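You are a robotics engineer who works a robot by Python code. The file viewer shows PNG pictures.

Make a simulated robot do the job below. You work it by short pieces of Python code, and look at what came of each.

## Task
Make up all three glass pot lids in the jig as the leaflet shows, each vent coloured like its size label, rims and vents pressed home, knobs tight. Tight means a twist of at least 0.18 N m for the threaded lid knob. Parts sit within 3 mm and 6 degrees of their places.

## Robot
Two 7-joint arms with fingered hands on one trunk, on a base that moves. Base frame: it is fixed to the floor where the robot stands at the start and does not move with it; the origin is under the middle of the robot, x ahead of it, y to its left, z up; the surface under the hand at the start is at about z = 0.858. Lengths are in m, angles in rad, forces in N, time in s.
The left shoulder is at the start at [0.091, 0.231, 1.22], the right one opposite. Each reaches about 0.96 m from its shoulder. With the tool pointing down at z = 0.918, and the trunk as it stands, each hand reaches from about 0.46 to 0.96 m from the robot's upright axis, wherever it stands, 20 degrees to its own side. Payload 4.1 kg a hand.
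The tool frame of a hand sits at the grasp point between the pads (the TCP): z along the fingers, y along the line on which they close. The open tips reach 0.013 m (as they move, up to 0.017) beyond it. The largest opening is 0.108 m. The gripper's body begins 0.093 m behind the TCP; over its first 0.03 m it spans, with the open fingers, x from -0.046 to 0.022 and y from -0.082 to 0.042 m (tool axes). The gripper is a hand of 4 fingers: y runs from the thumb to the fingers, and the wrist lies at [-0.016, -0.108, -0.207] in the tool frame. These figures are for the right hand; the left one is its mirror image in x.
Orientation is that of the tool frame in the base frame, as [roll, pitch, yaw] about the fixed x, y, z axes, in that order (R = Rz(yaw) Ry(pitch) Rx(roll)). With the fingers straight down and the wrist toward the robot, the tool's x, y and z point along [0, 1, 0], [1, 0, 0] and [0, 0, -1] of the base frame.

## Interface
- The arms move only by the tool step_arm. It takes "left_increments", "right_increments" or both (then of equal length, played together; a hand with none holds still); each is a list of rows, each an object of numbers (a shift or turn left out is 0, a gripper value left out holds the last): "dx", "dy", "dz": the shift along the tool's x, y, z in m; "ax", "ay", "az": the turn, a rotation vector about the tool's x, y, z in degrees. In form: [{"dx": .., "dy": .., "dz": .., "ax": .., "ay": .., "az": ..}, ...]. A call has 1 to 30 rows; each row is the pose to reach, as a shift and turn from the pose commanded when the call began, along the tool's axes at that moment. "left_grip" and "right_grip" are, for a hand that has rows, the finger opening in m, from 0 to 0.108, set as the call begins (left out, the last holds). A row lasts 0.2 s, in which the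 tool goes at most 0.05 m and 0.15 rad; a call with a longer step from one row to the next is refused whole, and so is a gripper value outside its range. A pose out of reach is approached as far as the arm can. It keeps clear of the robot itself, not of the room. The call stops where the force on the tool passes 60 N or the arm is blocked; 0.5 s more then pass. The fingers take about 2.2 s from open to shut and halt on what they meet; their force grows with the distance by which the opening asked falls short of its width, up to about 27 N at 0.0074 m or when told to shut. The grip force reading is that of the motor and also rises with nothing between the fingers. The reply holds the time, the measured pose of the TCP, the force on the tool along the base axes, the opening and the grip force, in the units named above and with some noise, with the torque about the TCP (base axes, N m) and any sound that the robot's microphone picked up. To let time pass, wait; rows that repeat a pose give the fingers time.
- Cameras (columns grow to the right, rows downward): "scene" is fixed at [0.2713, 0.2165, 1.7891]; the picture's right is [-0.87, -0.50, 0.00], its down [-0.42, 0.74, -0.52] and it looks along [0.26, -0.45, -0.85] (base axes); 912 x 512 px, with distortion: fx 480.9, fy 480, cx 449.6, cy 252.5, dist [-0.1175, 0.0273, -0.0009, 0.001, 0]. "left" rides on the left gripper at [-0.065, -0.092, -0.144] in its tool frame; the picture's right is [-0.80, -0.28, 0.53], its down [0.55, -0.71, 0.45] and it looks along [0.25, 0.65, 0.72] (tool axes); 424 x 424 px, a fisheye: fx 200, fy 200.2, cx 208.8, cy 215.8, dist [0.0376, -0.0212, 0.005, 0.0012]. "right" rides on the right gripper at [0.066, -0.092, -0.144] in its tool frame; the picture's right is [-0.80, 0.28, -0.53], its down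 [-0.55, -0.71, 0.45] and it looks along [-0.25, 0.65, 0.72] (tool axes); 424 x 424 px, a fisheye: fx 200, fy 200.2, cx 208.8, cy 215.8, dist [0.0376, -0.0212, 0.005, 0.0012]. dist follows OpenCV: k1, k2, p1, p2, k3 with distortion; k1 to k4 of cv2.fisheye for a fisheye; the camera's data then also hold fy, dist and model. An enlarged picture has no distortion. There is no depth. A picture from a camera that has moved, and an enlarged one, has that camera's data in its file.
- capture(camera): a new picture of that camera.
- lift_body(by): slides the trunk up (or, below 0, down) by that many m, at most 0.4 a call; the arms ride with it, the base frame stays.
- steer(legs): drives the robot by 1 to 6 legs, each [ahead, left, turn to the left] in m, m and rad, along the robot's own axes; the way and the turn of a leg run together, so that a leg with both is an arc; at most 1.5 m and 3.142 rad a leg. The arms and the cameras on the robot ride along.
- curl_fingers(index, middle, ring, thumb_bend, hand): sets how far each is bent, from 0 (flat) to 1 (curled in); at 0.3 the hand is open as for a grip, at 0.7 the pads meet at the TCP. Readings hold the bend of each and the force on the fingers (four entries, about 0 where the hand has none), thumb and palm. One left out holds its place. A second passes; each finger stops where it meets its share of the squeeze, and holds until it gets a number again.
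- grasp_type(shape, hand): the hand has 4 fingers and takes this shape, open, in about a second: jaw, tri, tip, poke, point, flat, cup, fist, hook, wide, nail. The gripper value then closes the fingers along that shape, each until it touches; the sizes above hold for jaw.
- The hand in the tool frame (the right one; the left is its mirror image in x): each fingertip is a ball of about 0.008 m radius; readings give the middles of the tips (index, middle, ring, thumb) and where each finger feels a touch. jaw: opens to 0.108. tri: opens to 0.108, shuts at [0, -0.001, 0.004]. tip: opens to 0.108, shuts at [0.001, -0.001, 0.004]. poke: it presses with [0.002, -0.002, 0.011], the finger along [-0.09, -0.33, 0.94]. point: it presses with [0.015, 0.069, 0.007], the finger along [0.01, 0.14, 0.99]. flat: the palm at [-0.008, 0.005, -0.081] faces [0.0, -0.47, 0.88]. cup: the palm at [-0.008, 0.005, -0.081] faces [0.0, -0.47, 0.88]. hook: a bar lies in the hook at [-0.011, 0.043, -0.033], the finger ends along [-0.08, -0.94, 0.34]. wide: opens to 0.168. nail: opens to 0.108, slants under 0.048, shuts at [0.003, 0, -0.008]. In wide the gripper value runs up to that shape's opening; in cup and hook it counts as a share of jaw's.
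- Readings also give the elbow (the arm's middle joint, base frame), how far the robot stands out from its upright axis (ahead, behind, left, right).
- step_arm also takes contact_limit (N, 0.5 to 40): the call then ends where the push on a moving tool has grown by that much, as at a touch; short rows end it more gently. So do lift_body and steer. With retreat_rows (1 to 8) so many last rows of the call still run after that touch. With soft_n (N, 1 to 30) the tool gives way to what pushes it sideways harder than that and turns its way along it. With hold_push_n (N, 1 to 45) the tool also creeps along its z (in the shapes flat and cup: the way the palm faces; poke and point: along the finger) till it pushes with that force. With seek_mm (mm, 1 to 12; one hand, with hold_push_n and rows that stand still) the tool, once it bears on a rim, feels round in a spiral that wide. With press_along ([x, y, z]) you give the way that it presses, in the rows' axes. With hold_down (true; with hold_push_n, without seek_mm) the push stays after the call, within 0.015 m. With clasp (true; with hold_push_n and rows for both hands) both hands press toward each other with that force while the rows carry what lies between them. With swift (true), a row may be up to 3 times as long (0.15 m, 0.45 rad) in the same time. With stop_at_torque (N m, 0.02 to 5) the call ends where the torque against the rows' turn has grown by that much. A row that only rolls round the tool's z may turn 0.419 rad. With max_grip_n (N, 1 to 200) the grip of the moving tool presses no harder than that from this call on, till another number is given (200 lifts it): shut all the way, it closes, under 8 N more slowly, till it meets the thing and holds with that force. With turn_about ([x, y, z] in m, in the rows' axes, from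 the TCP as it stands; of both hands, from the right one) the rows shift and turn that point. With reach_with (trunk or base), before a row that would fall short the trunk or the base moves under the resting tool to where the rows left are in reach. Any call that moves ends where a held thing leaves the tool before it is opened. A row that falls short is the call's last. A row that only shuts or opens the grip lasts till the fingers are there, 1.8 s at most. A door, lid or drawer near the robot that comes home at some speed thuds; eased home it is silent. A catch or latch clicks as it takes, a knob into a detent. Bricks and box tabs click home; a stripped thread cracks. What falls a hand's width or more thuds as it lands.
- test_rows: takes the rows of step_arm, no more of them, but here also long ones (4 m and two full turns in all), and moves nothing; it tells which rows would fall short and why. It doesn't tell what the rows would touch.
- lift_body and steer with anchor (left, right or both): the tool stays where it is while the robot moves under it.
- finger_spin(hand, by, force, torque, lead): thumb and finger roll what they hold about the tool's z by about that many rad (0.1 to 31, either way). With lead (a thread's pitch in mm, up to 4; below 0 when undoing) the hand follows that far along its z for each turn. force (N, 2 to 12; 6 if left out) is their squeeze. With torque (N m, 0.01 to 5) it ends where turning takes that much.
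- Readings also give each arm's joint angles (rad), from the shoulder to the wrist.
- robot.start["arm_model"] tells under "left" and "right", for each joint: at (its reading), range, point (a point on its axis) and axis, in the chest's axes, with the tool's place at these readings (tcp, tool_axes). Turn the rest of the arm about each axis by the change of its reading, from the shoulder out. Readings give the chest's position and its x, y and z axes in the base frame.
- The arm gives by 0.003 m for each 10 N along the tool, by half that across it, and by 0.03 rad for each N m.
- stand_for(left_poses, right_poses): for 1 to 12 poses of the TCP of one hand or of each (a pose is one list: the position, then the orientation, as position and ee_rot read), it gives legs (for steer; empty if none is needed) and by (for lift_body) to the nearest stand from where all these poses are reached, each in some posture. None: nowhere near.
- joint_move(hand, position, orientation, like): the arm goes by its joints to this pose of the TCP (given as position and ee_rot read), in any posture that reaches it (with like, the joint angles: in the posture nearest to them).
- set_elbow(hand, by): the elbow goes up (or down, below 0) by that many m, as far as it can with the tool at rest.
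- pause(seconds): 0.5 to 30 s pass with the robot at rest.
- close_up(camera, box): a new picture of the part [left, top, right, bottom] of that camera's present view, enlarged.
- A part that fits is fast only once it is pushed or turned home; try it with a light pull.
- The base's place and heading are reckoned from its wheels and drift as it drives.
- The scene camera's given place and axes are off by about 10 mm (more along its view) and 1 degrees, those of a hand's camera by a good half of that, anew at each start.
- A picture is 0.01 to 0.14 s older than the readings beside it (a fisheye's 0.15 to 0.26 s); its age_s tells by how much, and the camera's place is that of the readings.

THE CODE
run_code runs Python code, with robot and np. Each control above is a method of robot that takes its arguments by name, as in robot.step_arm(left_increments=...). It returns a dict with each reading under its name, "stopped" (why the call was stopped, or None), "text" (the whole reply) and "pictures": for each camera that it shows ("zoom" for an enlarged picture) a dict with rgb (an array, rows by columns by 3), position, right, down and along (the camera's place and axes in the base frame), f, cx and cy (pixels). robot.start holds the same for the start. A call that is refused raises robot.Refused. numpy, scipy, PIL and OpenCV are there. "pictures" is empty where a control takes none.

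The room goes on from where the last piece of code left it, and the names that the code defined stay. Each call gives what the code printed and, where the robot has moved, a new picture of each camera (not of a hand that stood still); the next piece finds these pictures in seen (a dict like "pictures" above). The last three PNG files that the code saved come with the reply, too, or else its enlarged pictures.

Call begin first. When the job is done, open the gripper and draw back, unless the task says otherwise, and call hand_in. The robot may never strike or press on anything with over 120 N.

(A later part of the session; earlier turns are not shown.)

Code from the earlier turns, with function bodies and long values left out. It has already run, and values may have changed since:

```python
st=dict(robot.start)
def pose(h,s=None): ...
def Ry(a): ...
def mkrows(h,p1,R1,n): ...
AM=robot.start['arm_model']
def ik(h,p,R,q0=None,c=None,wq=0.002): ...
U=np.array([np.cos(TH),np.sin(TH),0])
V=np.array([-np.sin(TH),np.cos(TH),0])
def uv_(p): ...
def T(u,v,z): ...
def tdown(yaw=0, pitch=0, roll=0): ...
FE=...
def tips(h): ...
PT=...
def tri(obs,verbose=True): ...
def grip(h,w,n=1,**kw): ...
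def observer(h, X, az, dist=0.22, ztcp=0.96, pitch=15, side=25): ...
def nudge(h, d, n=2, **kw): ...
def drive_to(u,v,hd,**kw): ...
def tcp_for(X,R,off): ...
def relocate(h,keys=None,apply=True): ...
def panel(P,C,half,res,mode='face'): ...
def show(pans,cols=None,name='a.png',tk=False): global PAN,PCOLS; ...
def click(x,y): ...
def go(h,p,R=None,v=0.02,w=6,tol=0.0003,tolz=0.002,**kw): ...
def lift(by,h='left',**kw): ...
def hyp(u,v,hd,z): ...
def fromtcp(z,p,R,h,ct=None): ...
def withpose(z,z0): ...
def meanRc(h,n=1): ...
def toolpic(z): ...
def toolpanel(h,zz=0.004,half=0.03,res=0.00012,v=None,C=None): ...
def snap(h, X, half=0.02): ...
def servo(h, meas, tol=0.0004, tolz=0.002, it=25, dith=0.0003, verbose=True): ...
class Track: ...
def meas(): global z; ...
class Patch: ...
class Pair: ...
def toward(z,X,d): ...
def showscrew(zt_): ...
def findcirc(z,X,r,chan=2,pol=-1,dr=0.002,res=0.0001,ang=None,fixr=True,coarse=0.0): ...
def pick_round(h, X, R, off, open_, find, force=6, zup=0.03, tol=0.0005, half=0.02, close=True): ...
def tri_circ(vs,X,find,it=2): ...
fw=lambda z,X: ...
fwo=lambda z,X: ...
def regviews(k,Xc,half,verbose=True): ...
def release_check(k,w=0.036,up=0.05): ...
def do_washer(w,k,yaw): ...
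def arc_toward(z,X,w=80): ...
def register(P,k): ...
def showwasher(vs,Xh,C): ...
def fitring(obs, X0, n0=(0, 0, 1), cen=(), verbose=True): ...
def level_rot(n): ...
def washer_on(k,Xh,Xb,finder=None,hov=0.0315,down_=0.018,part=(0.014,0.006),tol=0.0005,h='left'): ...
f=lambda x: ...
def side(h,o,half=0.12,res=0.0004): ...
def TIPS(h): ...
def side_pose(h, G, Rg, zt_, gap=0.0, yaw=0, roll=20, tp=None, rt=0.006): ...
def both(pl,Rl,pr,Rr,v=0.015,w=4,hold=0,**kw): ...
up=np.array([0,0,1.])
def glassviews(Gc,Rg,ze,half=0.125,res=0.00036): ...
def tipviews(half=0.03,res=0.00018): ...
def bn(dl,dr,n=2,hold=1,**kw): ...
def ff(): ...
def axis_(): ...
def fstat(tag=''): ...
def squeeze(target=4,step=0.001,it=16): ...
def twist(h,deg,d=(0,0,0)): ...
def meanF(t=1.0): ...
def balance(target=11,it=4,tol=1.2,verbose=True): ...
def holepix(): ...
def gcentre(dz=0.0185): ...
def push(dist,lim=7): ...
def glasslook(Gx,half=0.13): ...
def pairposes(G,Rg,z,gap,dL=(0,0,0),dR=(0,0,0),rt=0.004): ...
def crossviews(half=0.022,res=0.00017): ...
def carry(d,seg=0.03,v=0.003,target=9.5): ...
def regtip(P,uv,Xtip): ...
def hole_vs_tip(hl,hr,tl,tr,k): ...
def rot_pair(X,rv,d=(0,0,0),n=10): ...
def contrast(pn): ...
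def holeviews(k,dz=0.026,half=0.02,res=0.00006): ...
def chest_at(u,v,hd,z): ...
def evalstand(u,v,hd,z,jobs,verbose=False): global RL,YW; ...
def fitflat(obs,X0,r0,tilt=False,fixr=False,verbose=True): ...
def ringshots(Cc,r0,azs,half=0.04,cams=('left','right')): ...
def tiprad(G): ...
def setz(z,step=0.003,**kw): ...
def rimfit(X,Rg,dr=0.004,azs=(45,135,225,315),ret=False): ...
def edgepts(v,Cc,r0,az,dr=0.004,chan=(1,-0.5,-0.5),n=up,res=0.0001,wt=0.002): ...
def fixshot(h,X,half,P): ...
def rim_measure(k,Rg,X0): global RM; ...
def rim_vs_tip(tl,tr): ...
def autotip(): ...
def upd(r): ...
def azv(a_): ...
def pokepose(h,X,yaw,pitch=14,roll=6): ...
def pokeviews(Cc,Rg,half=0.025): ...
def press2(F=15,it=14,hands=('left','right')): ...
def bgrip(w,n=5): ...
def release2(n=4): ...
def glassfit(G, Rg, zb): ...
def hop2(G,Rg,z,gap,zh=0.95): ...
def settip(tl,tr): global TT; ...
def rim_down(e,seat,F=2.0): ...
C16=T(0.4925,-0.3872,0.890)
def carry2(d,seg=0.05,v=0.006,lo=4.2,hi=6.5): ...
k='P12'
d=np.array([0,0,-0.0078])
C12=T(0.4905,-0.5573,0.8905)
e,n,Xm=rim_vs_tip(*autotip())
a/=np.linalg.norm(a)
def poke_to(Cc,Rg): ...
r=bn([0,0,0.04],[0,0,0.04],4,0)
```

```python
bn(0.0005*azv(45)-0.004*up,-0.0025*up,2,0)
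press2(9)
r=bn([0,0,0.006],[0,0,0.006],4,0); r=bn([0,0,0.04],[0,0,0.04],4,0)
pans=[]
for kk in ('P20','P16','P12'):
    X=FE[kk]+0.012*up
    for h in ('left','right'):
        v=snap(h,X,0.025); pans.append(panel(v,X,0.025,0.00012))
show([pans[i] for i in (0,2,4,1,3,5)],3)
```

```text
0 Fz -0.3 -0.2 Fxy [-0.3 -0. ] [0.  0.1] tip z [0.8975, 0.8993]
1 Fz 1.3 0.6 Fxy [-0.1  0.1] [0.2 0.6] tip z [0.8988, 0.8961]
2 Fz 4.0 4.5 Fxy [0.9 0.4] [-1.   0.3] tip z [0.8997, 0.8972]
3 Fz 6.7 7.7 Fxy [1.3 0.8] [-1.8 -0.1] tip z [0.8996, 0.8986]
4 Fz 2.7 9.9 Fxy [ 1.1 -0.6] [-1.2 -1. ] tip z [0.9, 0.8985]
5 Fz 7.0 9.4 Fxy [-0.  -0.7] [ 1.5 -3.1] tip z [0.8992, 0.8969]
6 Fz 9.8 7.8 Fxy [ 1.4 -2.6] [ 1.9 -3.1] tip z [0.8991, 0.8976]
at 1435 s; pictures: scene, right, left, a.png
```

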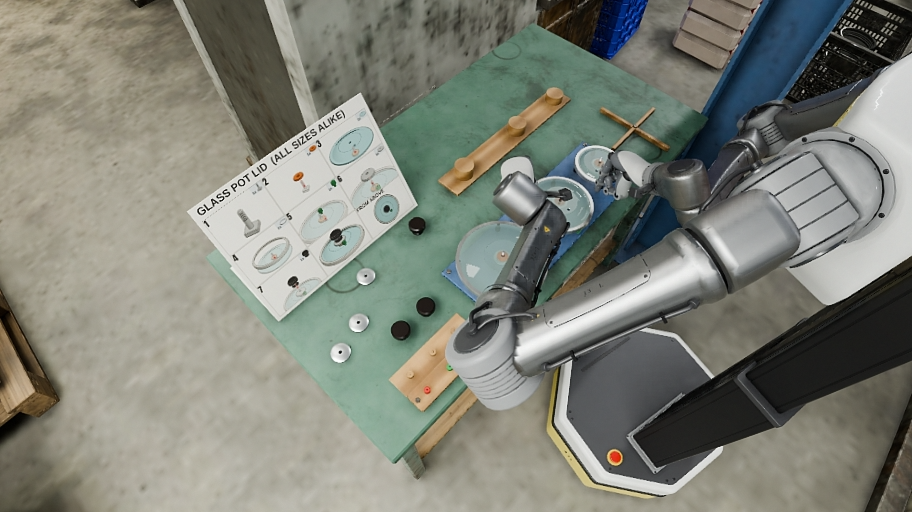

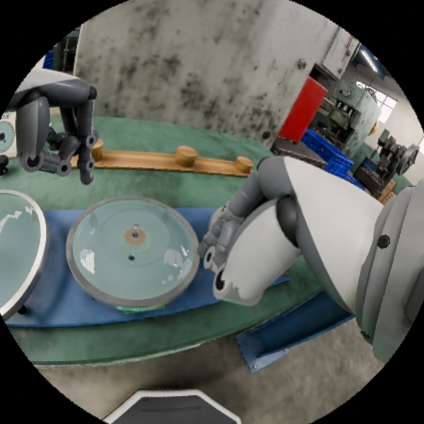

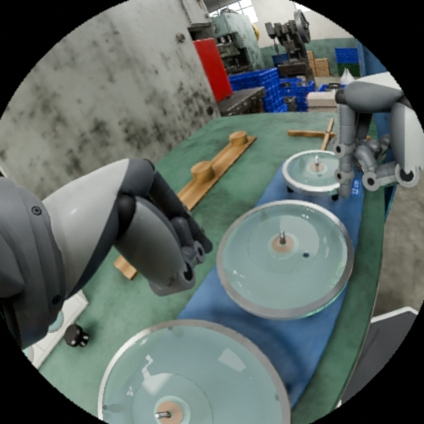

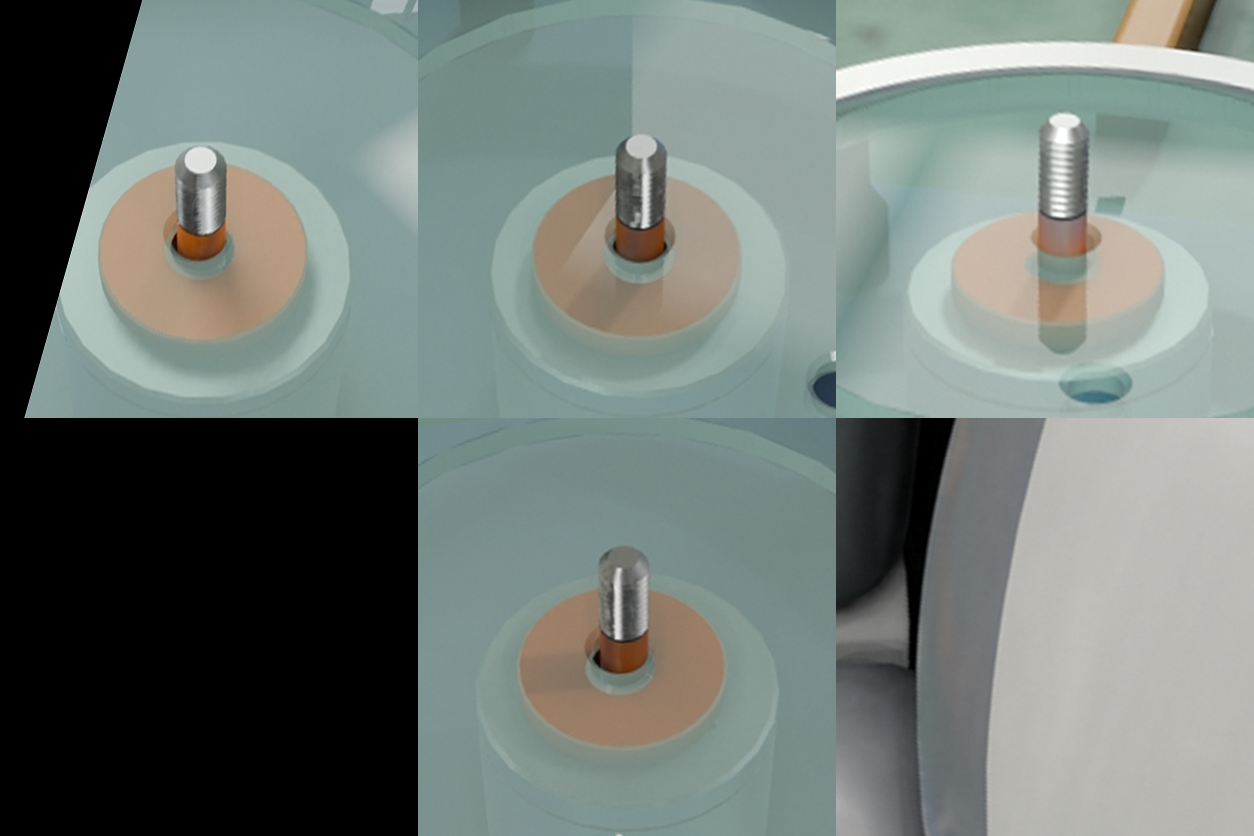

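```python
def evalone(u,v,hd,z,jobs,verbose=False):
    c=chest_at(u,v,hd,z); out=[]
    for name,h,p,R in jobs:
        q,e,pts=ik(h,p,R,np.array([0.5,0.7,-1.0,1.8,0.3,-1.0,1.2]),c); rng=np.array(AM[h]['range'])
        m=min(np.minimum(q-rng[:,0],rng[:,1]-q).min(),q[3]-0.45,1.9-q[1])-e*20; out.append((name,round(float(m),2)))
        if verbose: print(name,h,q.round(2),round(e,4),'elb',uv_(pts[3]).round(2))
    return min(m for _,m in out),out
jobs=[('vb','left',T(0.418,0.008,0.868),tdown(0)),('vr','left',T(0.418,0.135,0.868),tdown(0)),('cap3','left',T(0.606,0.197,0.86),tdown(0)),('cap1','left',T(0.697,0.039,0.86),tdown(0)),('kA','left',T(0.701,-0.125,0.875),tdown(0))]
for kk in ('P20','P16','P12'):
    jobs.append((kk,'left',FE[kk]+0.03*up,tdown(-10)))
    jobs.append(('o'+kk,'right',*observer('right',FE[kk],65)))
for u,v,hd,z in ((0.006,-0.404,-15,1.383),(0.006,-0.404,0,1.40),(-0.071,-0.298,0,1.40),(-0.07,-0.25,-5,1.42),(-0.04,-0.3,-5,1.42)):
    print(u,v,hd,z,evalone(u,v,hd,z,jobs))
evalone(-0.071,-0.298,0,1.42,jobs,True)
```

```text
0.006 -0.404 -15 1.383 (0.23, [('vb', 0.43), ('vr', 0.32), ('cap3', 0.5), ('cap1', 0.67), ('kA', 0.84), ('P20', 0.23), ('oP20', 0.66), ('P16', 0.33), ('oP16', 0.57), ('P12', 0.36), ('oP12', 0.69)])
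0.006 -0.404 0 1.4 (0.36, [('vb', 0.51), ('vr', 0.62), ('cap3', 0.68), ('cap1', 0.82), ('kA', 0.99), ('P20', 0.36), ('oP20', 0.62), ('P16', 0.53), ('oP16', 0.47), ('P12', 0.45), ('oP12', 0.6)])
-0.071 -0.298 0 1.4 (0.18, [('vb', 0.54), ('vr', 0.66), ('cap3', 0.78), ('cap1', 0.58), ('kA', 0.63), ('P20', 0.58), ('oP20', 0.7), ('P16', 0.6), ('oP16', 0.72), ('P12', 0.18), ('oP12', 0.88)])
-0.07 -0.25 -5 1.42 (0.12, [('vb', 0.55), ('vr', 0.64), ('cap3', 0.86), ('cap1', 0.64), ('kA', 0.63), ('P20', 0.62), ('oP20', 0.78), ('P16', 0.56), ('oP16', 0.82), ('P12', 0.12), ('oP12', 0.96)])
-0.04 -0.3 -5 1.42 (0.27, [('vb', 0.52), ('vr', 0.66), ('cap3', 0.79), ('cap1', 0.75), ('kA', 0.81), ('P20', 0.5), ('oP20', 0.73), ('P16', 0.59), ('oP16', 0.73), ('P12', 0.27), ('oP12', 0.87)])
vb left [ 0.13  0.94 -0.96  1.91 -0.01 -0.9   1.26] 0.0 elb [0.06 0.23 1.18]
vr left [ 0.04  1.12 -0.84  1.79  0.12 -0.6   1.18] 0.0 elb [0.04 0.27 1.23]
cap3 left [ 0.58  0.96 -1.13  1.16  0.75 -0.39  0.75] 0.0001 elb [0.2  0.22 1.24]
cap1 left [ 0.74  0.62 -1.09  0.95  0.62 -0.56  0.8 ] 0.0001 elb [0.28 0.11 1.2 ]
kA left [ 0.79  0.42 -1.1   1.    0.39 -0.77  1.04] 0.0 elb [0.3  0.03 1.18]
P20 left [ 0.5   0.65 -1.12  1.88  0.13 -1.17  1.17] 0.0 elb [0.2  0.14 1.15]
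oP20 right [ 0.62  0.67 -1.2   1.76  0.17 -0.63  0.86] 0.0 elb [ 0.24 -0.73  1.18]
P16 left [ 0.66  0.19 -1.25  1.55  0.05 -1.33  1.28] 0.0 elb [ 0.25 -0.04  1.12]
oP16 right [ 0.58  1.09 -1.25  1.74  0.29 -0.19  0.84] 0.0 elb [ 0.18 -0.85  1.27]
P12 left [ 0.84 -0.24 -1.33  0.97  0.11 -1.21  1.39] 0.0 elb [ 0.26 -0.22  1.17]
oP12 right [ 0.18  0.9  -0.24  1.59  1.46 -0.79 -0.71] 0.0001 elb [ 0.09 -0.83  1.19]
at 1435 s; pictures: none, as the robot has not moved
```

```python
r=bn([0,0,0.02],[0,0,0.02],2,0); lift(1.412-st['chest position'][2])
drive_to(-0.03,-0.36,-3)
for h in ('left','right'): upd(robot.grasp_type(shape='tip',hand=h))
bgrip(0.03)
Rv=tdown(0); Xv=PT['vb']+0.127*V
go('left',Xv+0.09*up-0.0*V,Rv,tol=0,v=0.025)
p,R=observer('right',FE['P20'],65); go('right',p,R,tol=0,v=0.025)
print(st['left_joint angles'],st['right_joint angles'])
relocate('right',keys=['L20','L16','P20','P16'],apply=False)
print({k_:uv_(v_).round(4) for k_,v_ in FE.items()})
X=PT['vb']+0.064*V; v=snap('left',X,0.09); show([panel(v,X,0.09,0.0002,'top')])
```

```text
lift 0.028999999999999915 -> [-0.1  1.1 29. ] F [0.5, -0.1, -0.6] ff [0.0, 0.0, 0.0, 0.0, 0.0, 0.1] 
None
base uv [-0.0264 -0.3593] heading -3.0 out [0.554, 0.289, 0.647, 0.345] chest z 1.4139
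[-0.333, 1.428, -0.513, 2.016, 0.199, -0.496, 1.25] [1.011, 0.625, -1.735, 1.772, -0.145, -0.684, 1.576]
L20 0.57 [0.1 4.2]; L16 0.44 [1.  2.6]; P20 0.42 [ -8.4 -10.1]; P16 0.75 [0.8 1.9]; code51:9: RuntimeWarning: Mean of empty slice.
  A=np.array(A);B=np.array(B); a=A-A.mean(0); b=B-B.mean(0)
numpy/_core/_methods.py:144: RuntimeWarning: invalid value encountered in scalar divide
  ret = ret.dtype.type(ret / rcount)
code51:11: RuntimeWarning: Mean of empty slice.
  M=Rz(np.degrees(ang)); t=np.r_[B.mean(0),0]-M@np.r_[A.mean(0),0]
Traceback (most recent call last):
  File "code180", line 9, in <module>
    relocate('right',keys=['L20','L16','P20','P16'],apply=False)
    ~~~~~~~~^^^^^^^^^^^^^^^^^^^^^^^^^^^^^^^^^^^^^^^^^^^^^^^^^^^^
  File "code51", line 11, in relocate
    M=Rz(np.degrees(ang)); t=np.r_[B.mean(0),0]-M@np.r_[A.mean(0),0]
                                                ~^~~~~~~~~~~~~~~~~~~
ValueError: matmul: Input operand 1 has a mismatch in its core dimension 0, with gufunc signature (n?,k),(k,m?)->(n?,m?) (size 2 is different from 3)
at 1451 s; pictures: scene, right, left, 2628_zoom.png, 2629_zoom.png, 2630_zoom.png
```

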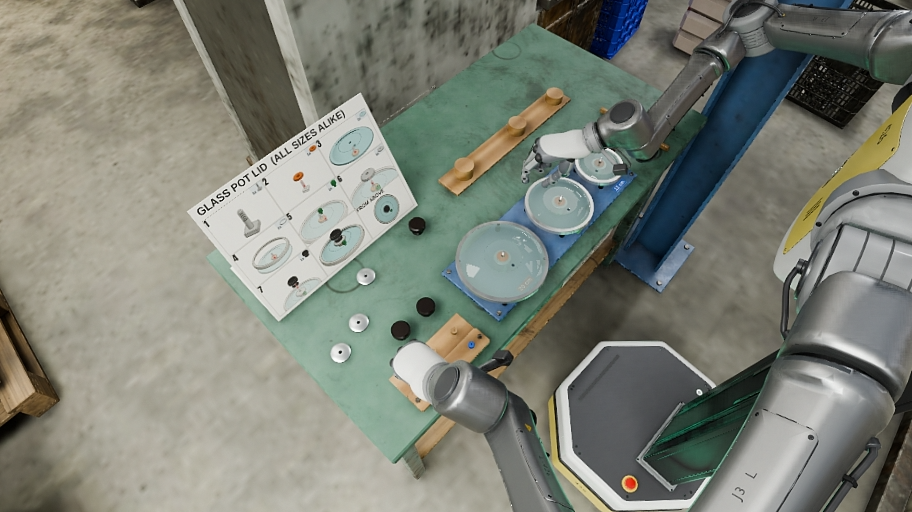

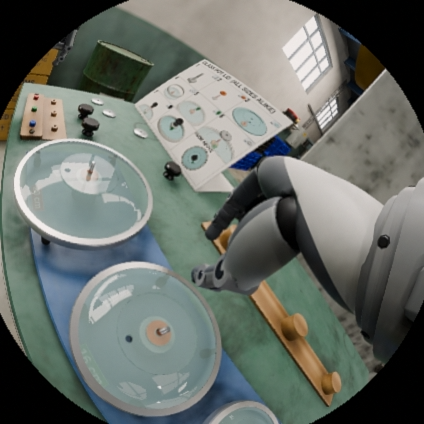

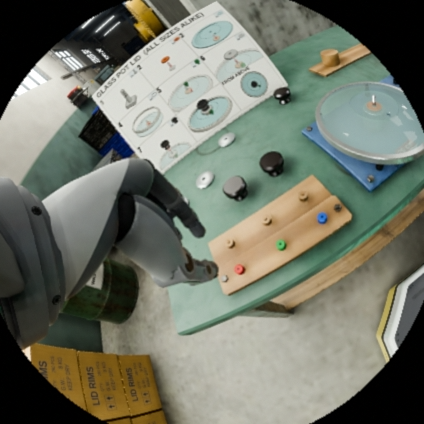

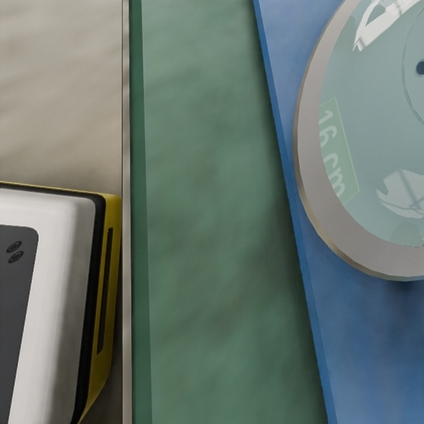

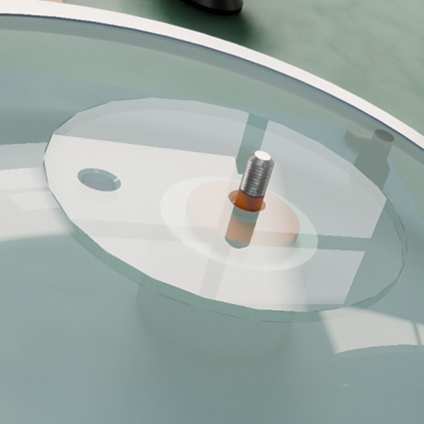

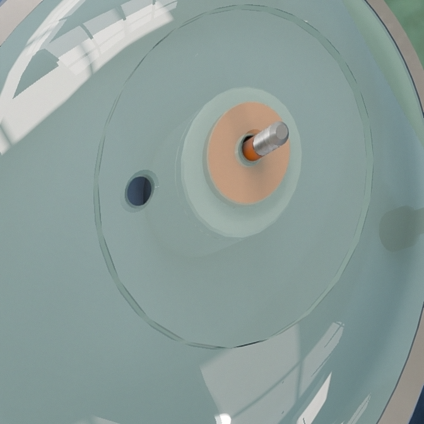

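```python
for D in (FE,PT):
    for k_ in D: D[k_]=D[k_]+0.0005*U+0.002*V
pans=[]
for h in ('left','right'):
    for dv in (0.127,0.064,0):
        X=PT['vb']+dv*V; v=snap(h,X,0.02); pans.append(panel(v,X,0.02,0.0001,'elev' if h=='right' else 'face'))
show(pans,3,tk=True)
```

```text
at 1454 s; pictures: scene, a.png
```

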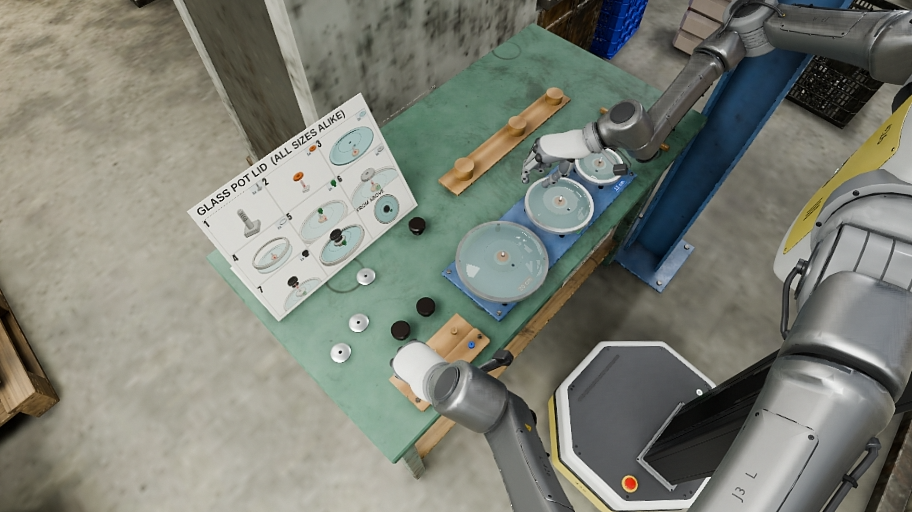

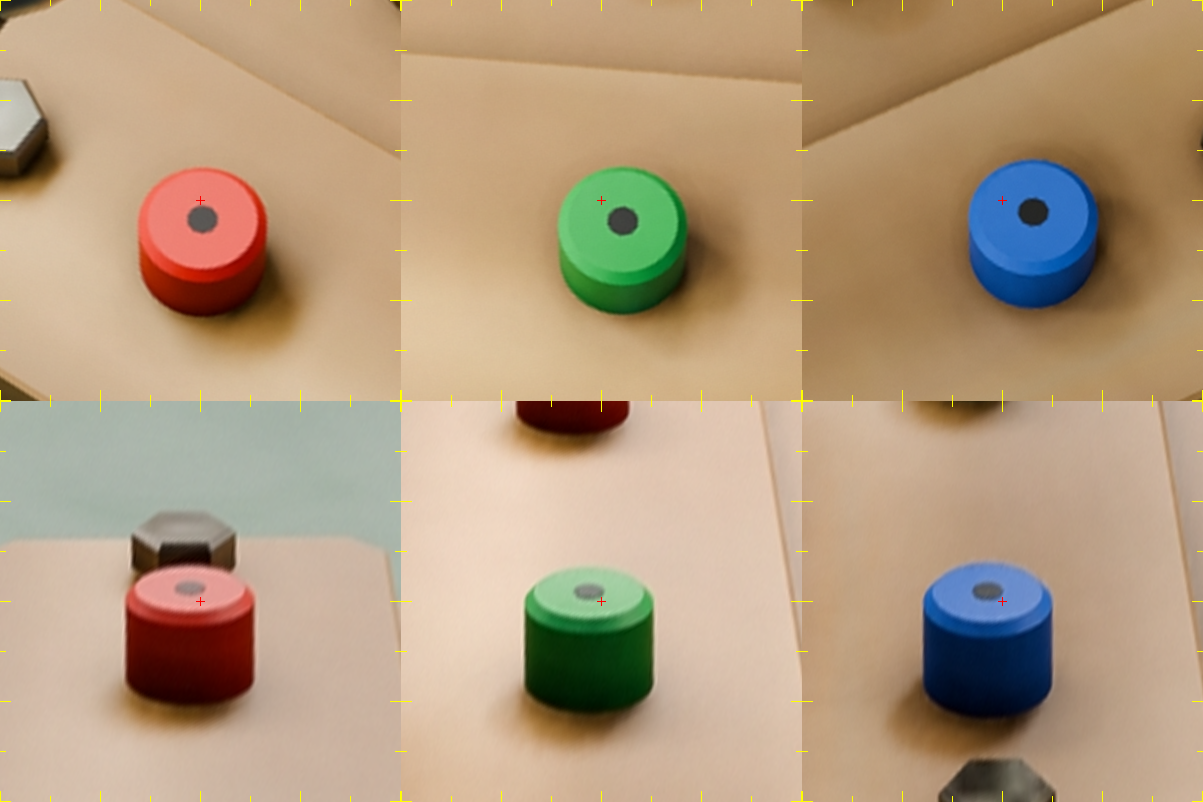

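```python
PT['vr']=tri([click(202,218),click(190,588)]); PT['vg']=tri([click(623,220),click(590,591)]); PT['vb']=tri([click(1033,212),click(988,590)])
CH={'vr':(1,-0.5,-0.5),'vg':(-0.5,1,-0.5),'vb':(-0.7,-0.3,1)}
def fv(key): return lambda z,X:findcirc(z,X,0.0015,CH[key],1,dr=0.0005,coarse=0.004,res=0.00006)
Rv=tdown(10)
for key in ('vr','vg','vb'): PT[key][2]=0.869
Xv,pn=pick_round('left',PT['vr'],Rv,np.array([0,-0.0006,0.0005]),0.024,fv('vr'),close=False)
print(st['left_fingertips'],st['left_joint angles'])
vs=[snap(h,Xv,0.02) for h in ('left','right')]
show([panel(vs[0],Xv,0.02,0.00007),panel(vs[1],Xv,0.02,0.00007,'elev')],tk=True)
```

```text
tri [0.4171 0.135  0.8699] miss mm [0.65, 0.65]
tri [0.4169 0.0713 0.8699] miss mm [0.8, 0.8]
tri [0.4165 0.0079 0.8698] miss mm [0.93, 0.93]
from above [1.1 0.7 0. ] 0.97
left p [0.4394 0.0413 0.8724] rot [179.7  -0.1  87.4] F [-0.2, -0.1, 1.2] T [-0.03, 0.0, -0.02] w 0.0245 gf 0.1 ff [1.3, 0.1, 0.0, 0.0, 0.4, 0.0] | stop: stopped in row 4 (left hand): the force on the tool changed by as much as was asked; the commanded pose now lies on the row's line, as far along as the tool got
servo 16 [[-1.3, -1.4, -3.5], [-0.6, -1.0, -2.8]] ... [[-0.5, 0.3, -2.6], [-0.4, 0.2, -2.5]]
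q 0.97
[[0.0003, 0.0218, 0.0042], [0.009, -0.0019, -0.0637], [0.0275, -0.0054, -0.0701], [0.0006, -0.0203, 0.0029]] [-0.278, 1.134, -0.55, 1.822, 0.023, -0.588, 1.295]
at 1475 s; pictures: scene, left, a.png
```

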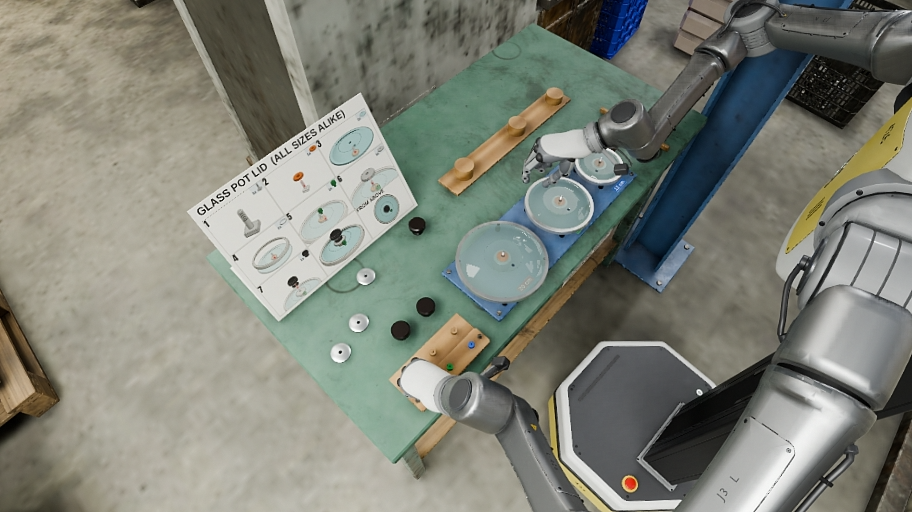

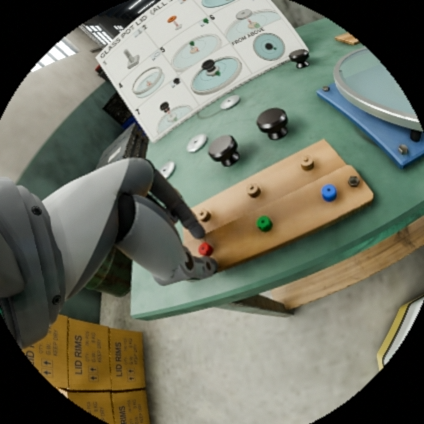

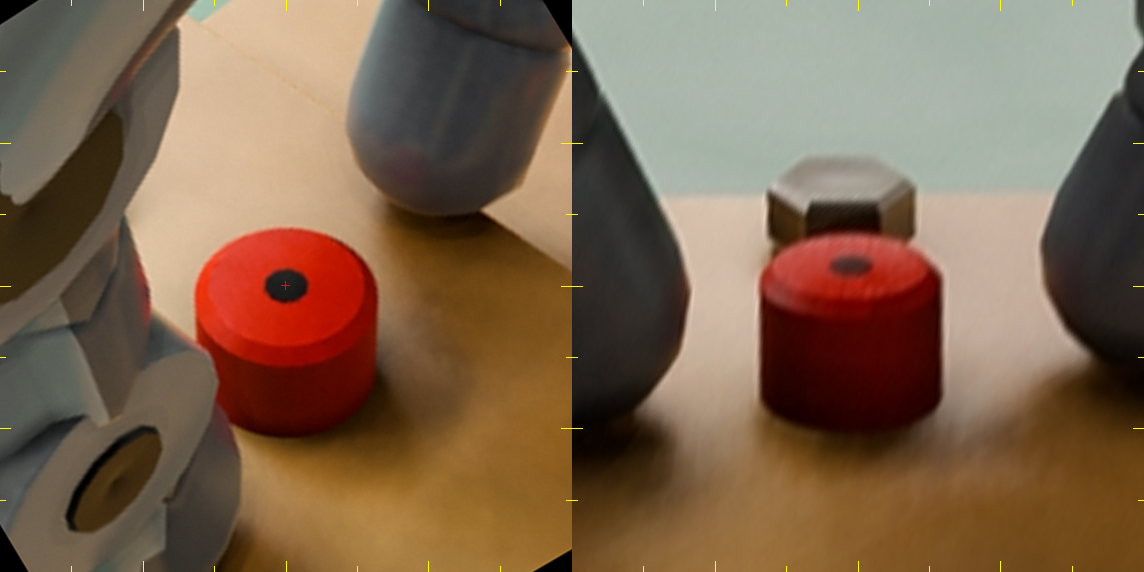

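```python
print(meanF(0.5)[0].round(1))
go('left',pose('left')[0]+0.035*up,Rv,tol=0,v=0.01)
upd(robot.grasp_type(shape='nail',hand='left'))
pans=[]
for w in (0.03,0.022,0.013):
    grip('left',w,4); upd(robot.pause(seconds=0.5)); print(st['left_fingertips'],st['left_bend'])
    X=pose('left')[0]
    for h in ('right','left'):
        v=snap(h,X,0.035); pans.append(panel(v,X,0.035,0.00016,'elev' if h=='right' else 'face'))
show([pans[i] for i in (0,2,4,1,3,5)],3,tk=True)
```

```text
[ 4.3  3.5 26.6]
left p [0.4334 0.0408 0.8783] rot [-179.6   -0.1   87.1] F [-0.2, -0.3, 0.2] T [0.01, -0.01, 0.02] w 0.0215 gf 0.1 ff [0.1, 0.0, 0.1, 0.0, 0.0, 0.1] | stop: stopped in row 4 (left hand): the held thing left the tool; the commanded pose is now the measured one
left p [0.4334 0.0406 0.8782] rot [-179.7   -0.1   87.1] F [-0.2, -0.5, 0.2] T [0.0, 0.04, 0.01] w 0.0308 gf 0.1 ff [0.1, 0.0, 0.0, 0.1, 0.0, 0.0] | stop: None
[[-0.0013, 0.0229, -0.0073], [0.0097, -0.0035, -0.0515], [0.0275, -0.008, -0.0602], [-0.0003, -0.0238, -0.0088]] [0.67, 0.93, 0.95, 0.29]
left p [0.4334 0.0406 0.8781] rot [-179.7   -0.1   87.1] F [0.4, 0.2, 0.0] T [0.02, 0.01, 0.02] w 0.0215 gf 0.0 ff [0.1, 0.0, 0.0, 0.0, 0.0, 0.1] | stop: None
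[[-0.0024, 0.0193, -0.0069], [0.0097, -0.0035, -0.0515], [0.0274, -0.0069, -0.0592], [-0.0005, -0.0194, -0.0095]] [0.7, 0.93, 0.95, 0.3]
left p [0.4334 0.0406 0.8782] rot [-179.7   -0.1   87.1] F [0.3, 0.2, -0.5] T [-0.02, -0.01, 0.0] w 0.0125 gf 0.0 ff [0.1, 0.0, 0.0, 0.0, 0.0, 0.0] | stop: None
[[-0.0022, 0.0149, -0.0068], [0.0089, -0.0041, -0.0507], [0.0274, -0.0069, -0.0592], [-0.0006, -0.0151, -0.0092]] [0.72, 0.93, 0.95, 0.29]
at 1488 s; pictures: scene, left, a.png
```

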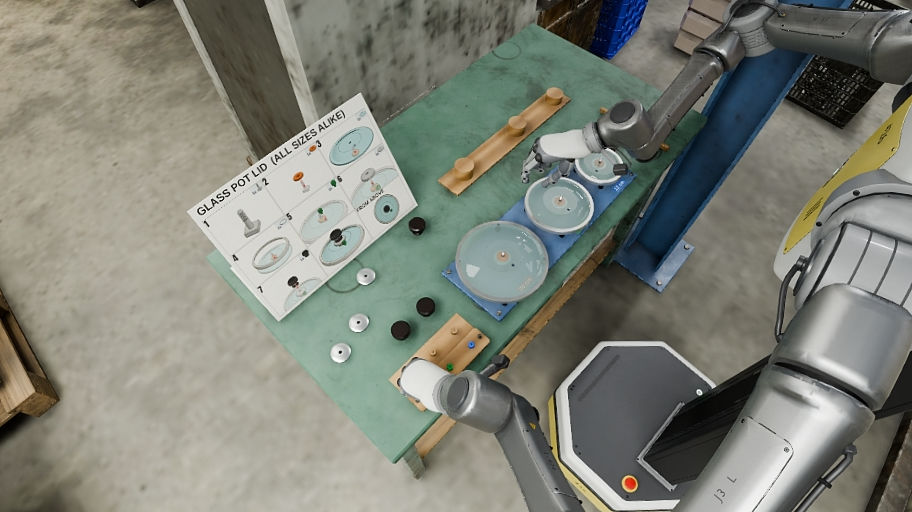

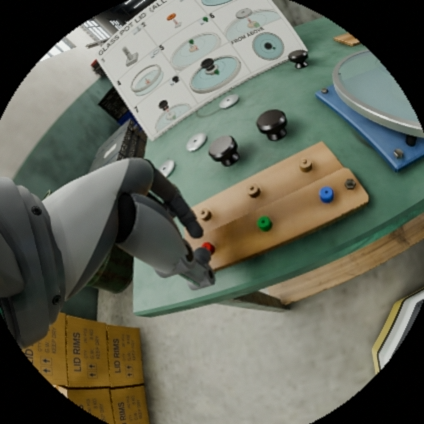

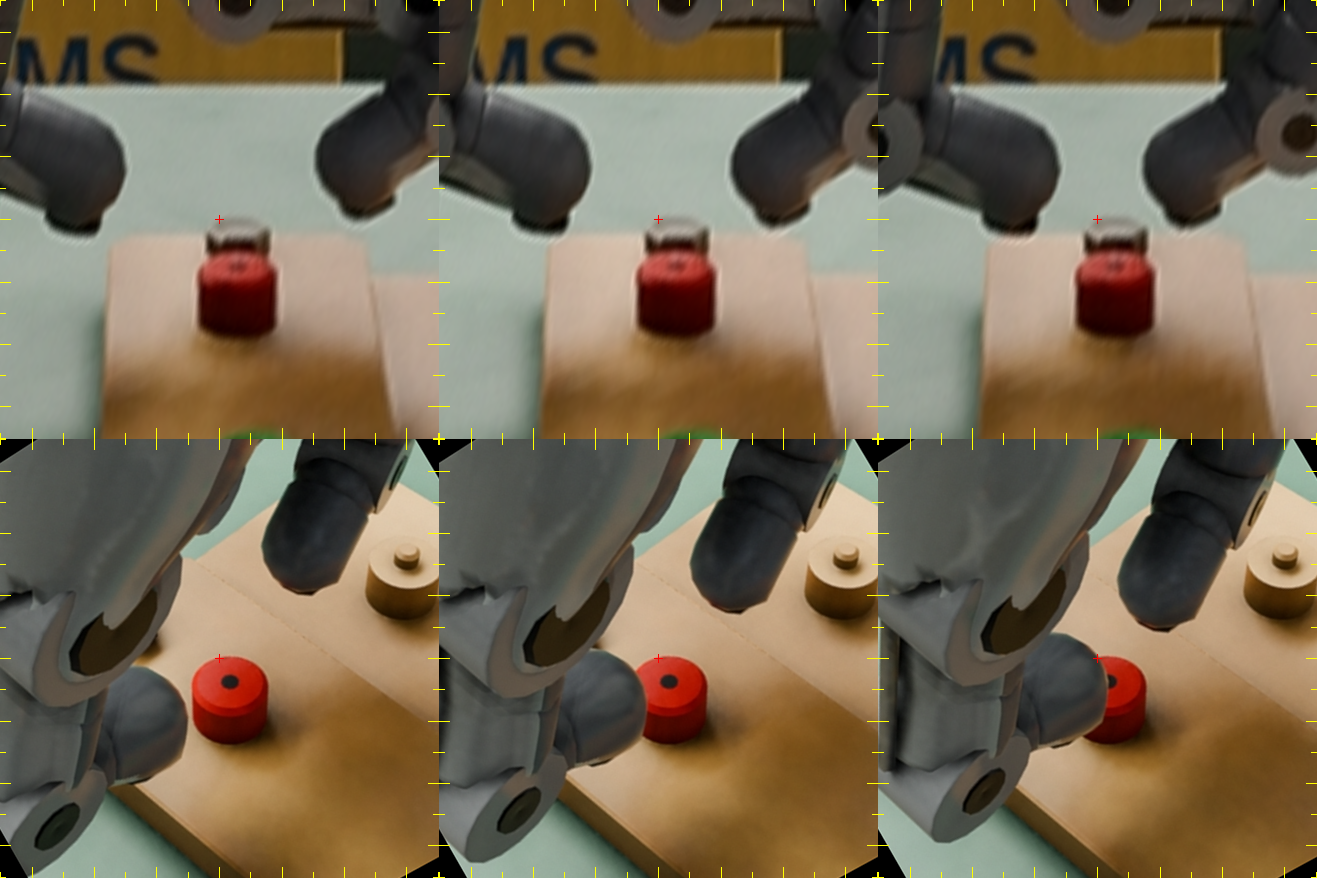

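```python
go('left',pose('left')[0]+0.03*up,Rv,tol=0,v=0.01,grip=0.022)
upd(robot.grasp_type(shape='tip',hand='left')); grip('left',0.022,4)
def vent_pick(key,R,force=4,close=True):
    h='left'; X=PT[key].copy(); X[2]=0.8699; off=np.array([0,-0.0002,0.0050]); find=fv(key)
    go(h,tcp_for(X,R,off)+0.02*up,R,tol=0,grip=0.022,v=0.025)
    X=find(snap(h,X,0.02),X)[0]
    go(h,tcp_for(X,R,off),R,tol=0,v=0.008,contact_limit=3)
    S={}
    def meas():
        z=snap(h,X,0.02); S['X']=find(z,X)[0]; return tcp_for(S['X'],z['R'],off)-z['tcp']
    servo(h,meas,tol=0.0004,tolz=0.0012,it=14)
    for i in range(7):
        nudge(h,[0,0,-0.0008],1); F=meanF(0.5)[0]
        if F[2]>1.2: break
    print('touch',F.round(1),st['left_finger forces'],'need',(uv_(meas())*1000).round(1))
    return S['X']
Xv=vent_pick('vr',Rv)
def ventviews(X,half=0.02,res=0.00007,tk=True):
    vs=[snap(h,X,half) for h in ('left','right')]
    return [panel(vs[0],X,half,res),panel(vs[1],X,half,res,'elev')]
p1=ventviews(Xv); show(p1,tk=True)
```

```text
left p [0.4336 0.041  0.9074] rot [-180.    -0.2   87.1] F [-0.1, -0.3, -0.5] T [0.03, -0.02, 0.0] w 0.019 gf 0.1 ff [0.0, 0.0, 0.1, 0.1, 0.0, 0.0] | stop: None
servo 3 [[-1.3, 0.8, -0.6], [0.2, -0.3, -0.1]] ... [[0.2, -0.3, -0.1], [0.2, -0.3, -0.1]]
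touch [-0.5  0.2  1.6] [1.7, 0.0, 0.0, 0.0, 0.0, 0.0] need [-0.3 -0.8  1.7]
at 1503 s; pictures: scene, left, a.png
```

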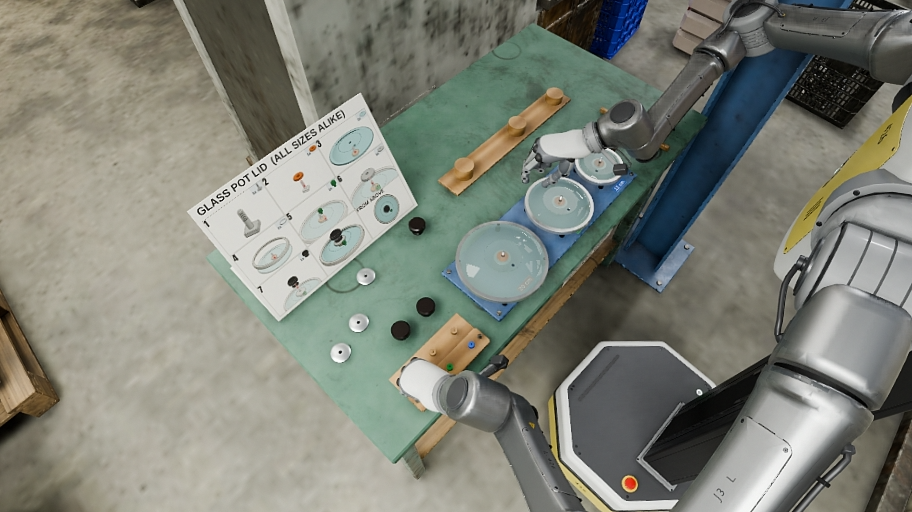

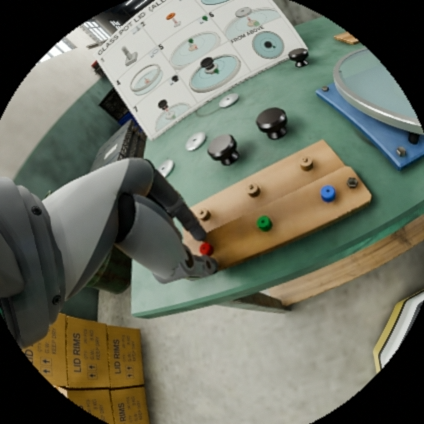

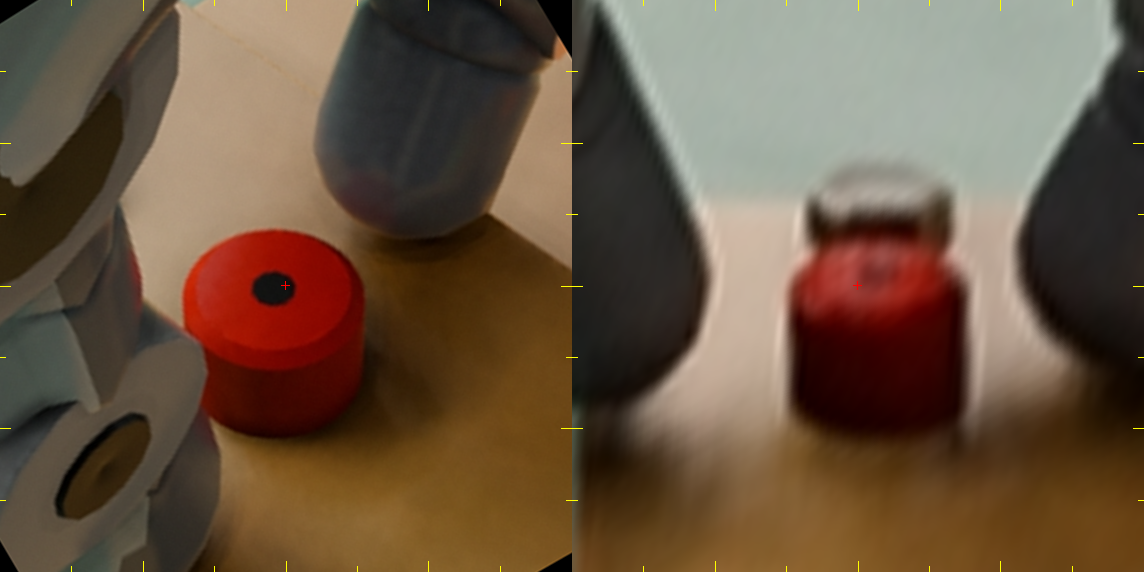

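```python
nudge('left',[0,0,0.003],2)
Rv=tdown(10,2.5)
def vent_centre(key,R,X):
    h='left'; off=np.array([0.0004,0.0,0.0037]); find=fv(key); S={}
    go(h,tcp_for(X,R,off)+0.001*up,R,tol=0,v=0.008)
    def meas():
        z=snap(h,X,0.02); S['X']=find(z,X)[0]; return tcp_for(S['X'],z['R'],off)-z['tcp']
    for j in range(3):
        servo(h,meas,tol=0.0004,tolz=0.0008,it=10)
        for i in range(5):
            F=meanF(0.5)[0]
            if F[2]>1.2: break
            nudge(h,[0,0,-0.0007],1)
        nd=pose(h)[1].T@meas(); print('touch',F.round(1),st['left_finger forces'],'need (tool)',(nd*1000).round(1))
        if abs(nd[0])<0.0005 and abs(nd[1])<0.001: break
        nudge(h,[0,0,0.0012],1)
    return S['X']
Xv=vent_centre('vr',Rv,Xv)
p1=ventviews(Xv)
grip('left',0.0,3,max_grip_n=3); upd(robot.pause(seconds=0.5)); print(st['left_fingertips'],st['left_finger forces'],st.get('left_touch'))
show(p1+ventviews(Xv),2,tk=True)
```

```text
servo 10 [[0.6, 0.5, -0.8], [-0.6, -0.5, 0.4]] ... [[0.7, 0.3, -0.7], [0.5, 0.2, 0.3]]
touch [-0.2  0.   1.8] [1.7, 0.0, 0.1, 0.0, 0.4, 0.0] need (tool) [ 0.   0.1 -0.8]
left p [0.4342 0.0401 0.8733] rot [177.4   0.5  87. ] F [0.9, 1.0, 3.4] T [0.04, -0.01, -0.04] w 0.0097 gf 3.1 ff [4.3, 0.0, 0.0, 0.0, 3.6, 0.0] | stop: None
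[[-0.0014, 0.0117, 0.0053], [0.0089, -0.0036, -0.0567], [0.0262, -0.0058, -0.0646], [0.0002, -0.0172, 0.0038]] [4.1, 0.1, 0.0, 0.1, 3.7, 0.0] [[0.0002, 0.0065, 0.0056], None, None, [-0.0031, -0.0208, 0.0132]]
at 1520 s; pictures: scene, left, a.png
```

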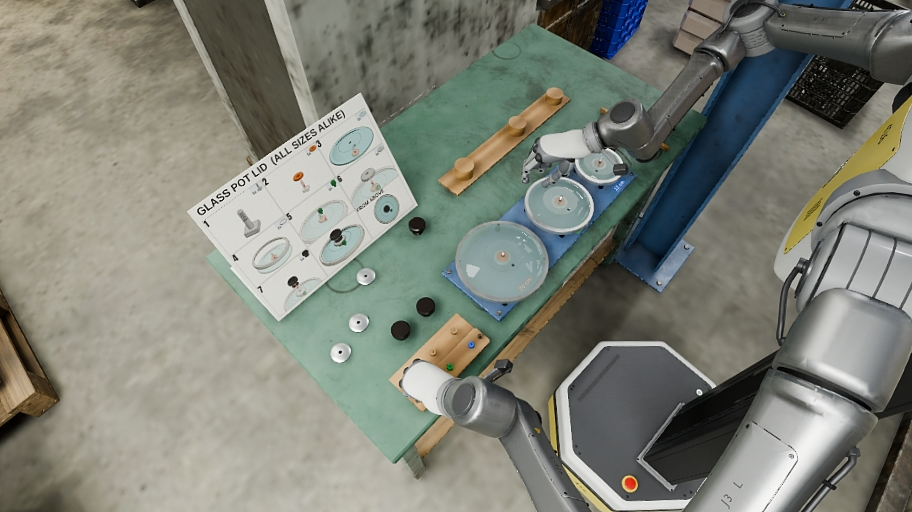

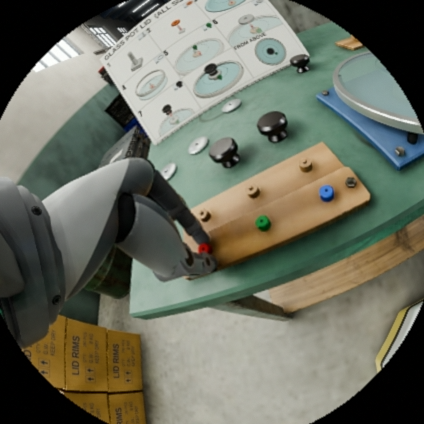

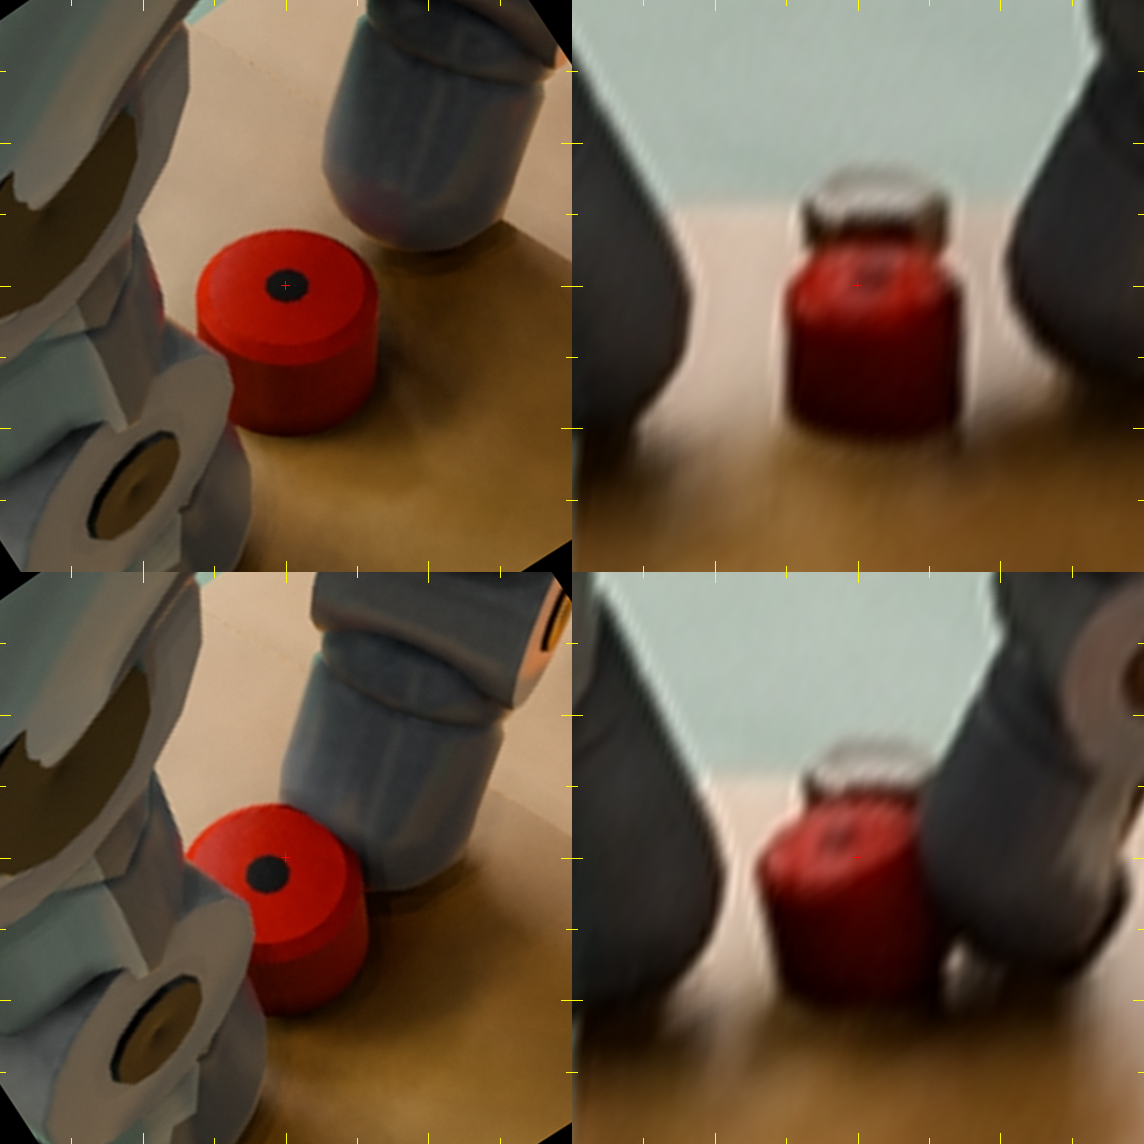

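```python
grip('left',0.02,3); nudge('left',[0,0,0.003],2)
Rv=tdown(10,0.8)
def vent_centre(key,R,X,zo=0.0036):
    h='left'; off=np.array([0.0002,-0.0003,zo]); find=fv(key); S={}
    go(h,tcp_for(X,R,off)+0.001*up,R,tol=0,v=0.008)
    def meas():
        z=snap(h,X,0.02); S['X']=find(z,X)[0]; return tcp_for(S['X'],z['R'],off)-z['tcp']
    for j in range(4):
        servo(h,meas,tol=0.0004,tolz=0.0005,it=12)
        F=meanF(0.5)[0]; f=st['left_finger forces']
        nd=pose(h)[1].T@meas(); print('F',F.round(1),f,'need (tool)',(nd*1000).round(1))
        if abs(nd[0])<0.0005 and abs(nd[1])<0.001 and abs(nd[2])<0.0006 and max(f)<0.5: break
        if max(f)>0.5: off[2]+=0.0003
    return S['X']
Xv=vent_centre('vr',Rv,Xv)
p1=ventviews(Xv)
grip('left',0.0,3,max_grip_n=3); upd(robot.pause(seconds=0.5)); print(st['left_fingertips'],st['left_finger forces'],st.get('left_touch'))
show(p1+ventviews(Xv),2,tk=True)
```

```text
left p [0.4345 0.0401 0.8724] rot [177.4   0.4  87.1] F [-0.7, 0.2, 0.7] T [-0.02, 0.03, 0.01] w 0.0211 gf 0.1 ff [0.2, 0.0, 0.1, 0.1, 1.4, 0.1] | stop: None
servo 5 [[-0.2, -1.9, 0.1], [0.9, 0.9, -2.1]] ... [[0.7, 1.1, -1.2], [-0.1, -0.1, -0.1]]
F [0.1 0.1 0.1] [0.0, 0.0, 0.0, 0.0, 0.0, 0.0] need (tool) [-0.1 -0.1  0.1]
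left p [0.4353 0.0399 0.8746] rot [179.2  -0.2  87.7] F [2.3, -0.8, 1.4] T [-0.03, -0.05, 0.0] w 0.0097 gf 2.4 ff [3.6, 0.0, 0.0, 0.0, 1.6, 0.0] | stop: None
[[-0.0016, 0.011, 0.0049], [0.0093, -0.0042, -0.0571], [0.0272, -0.0062, -0.0659], [-0.0002, -0.0133, 0.003]] [3.7, 0.1, 0.1, 0.0, 1.5, 0.1] [[-0.0002, 0.0057, 0.0058], None, None, [0.0001, -0.0073, 0.0057]]
at 1534 s; pictures: scene, a.png
```

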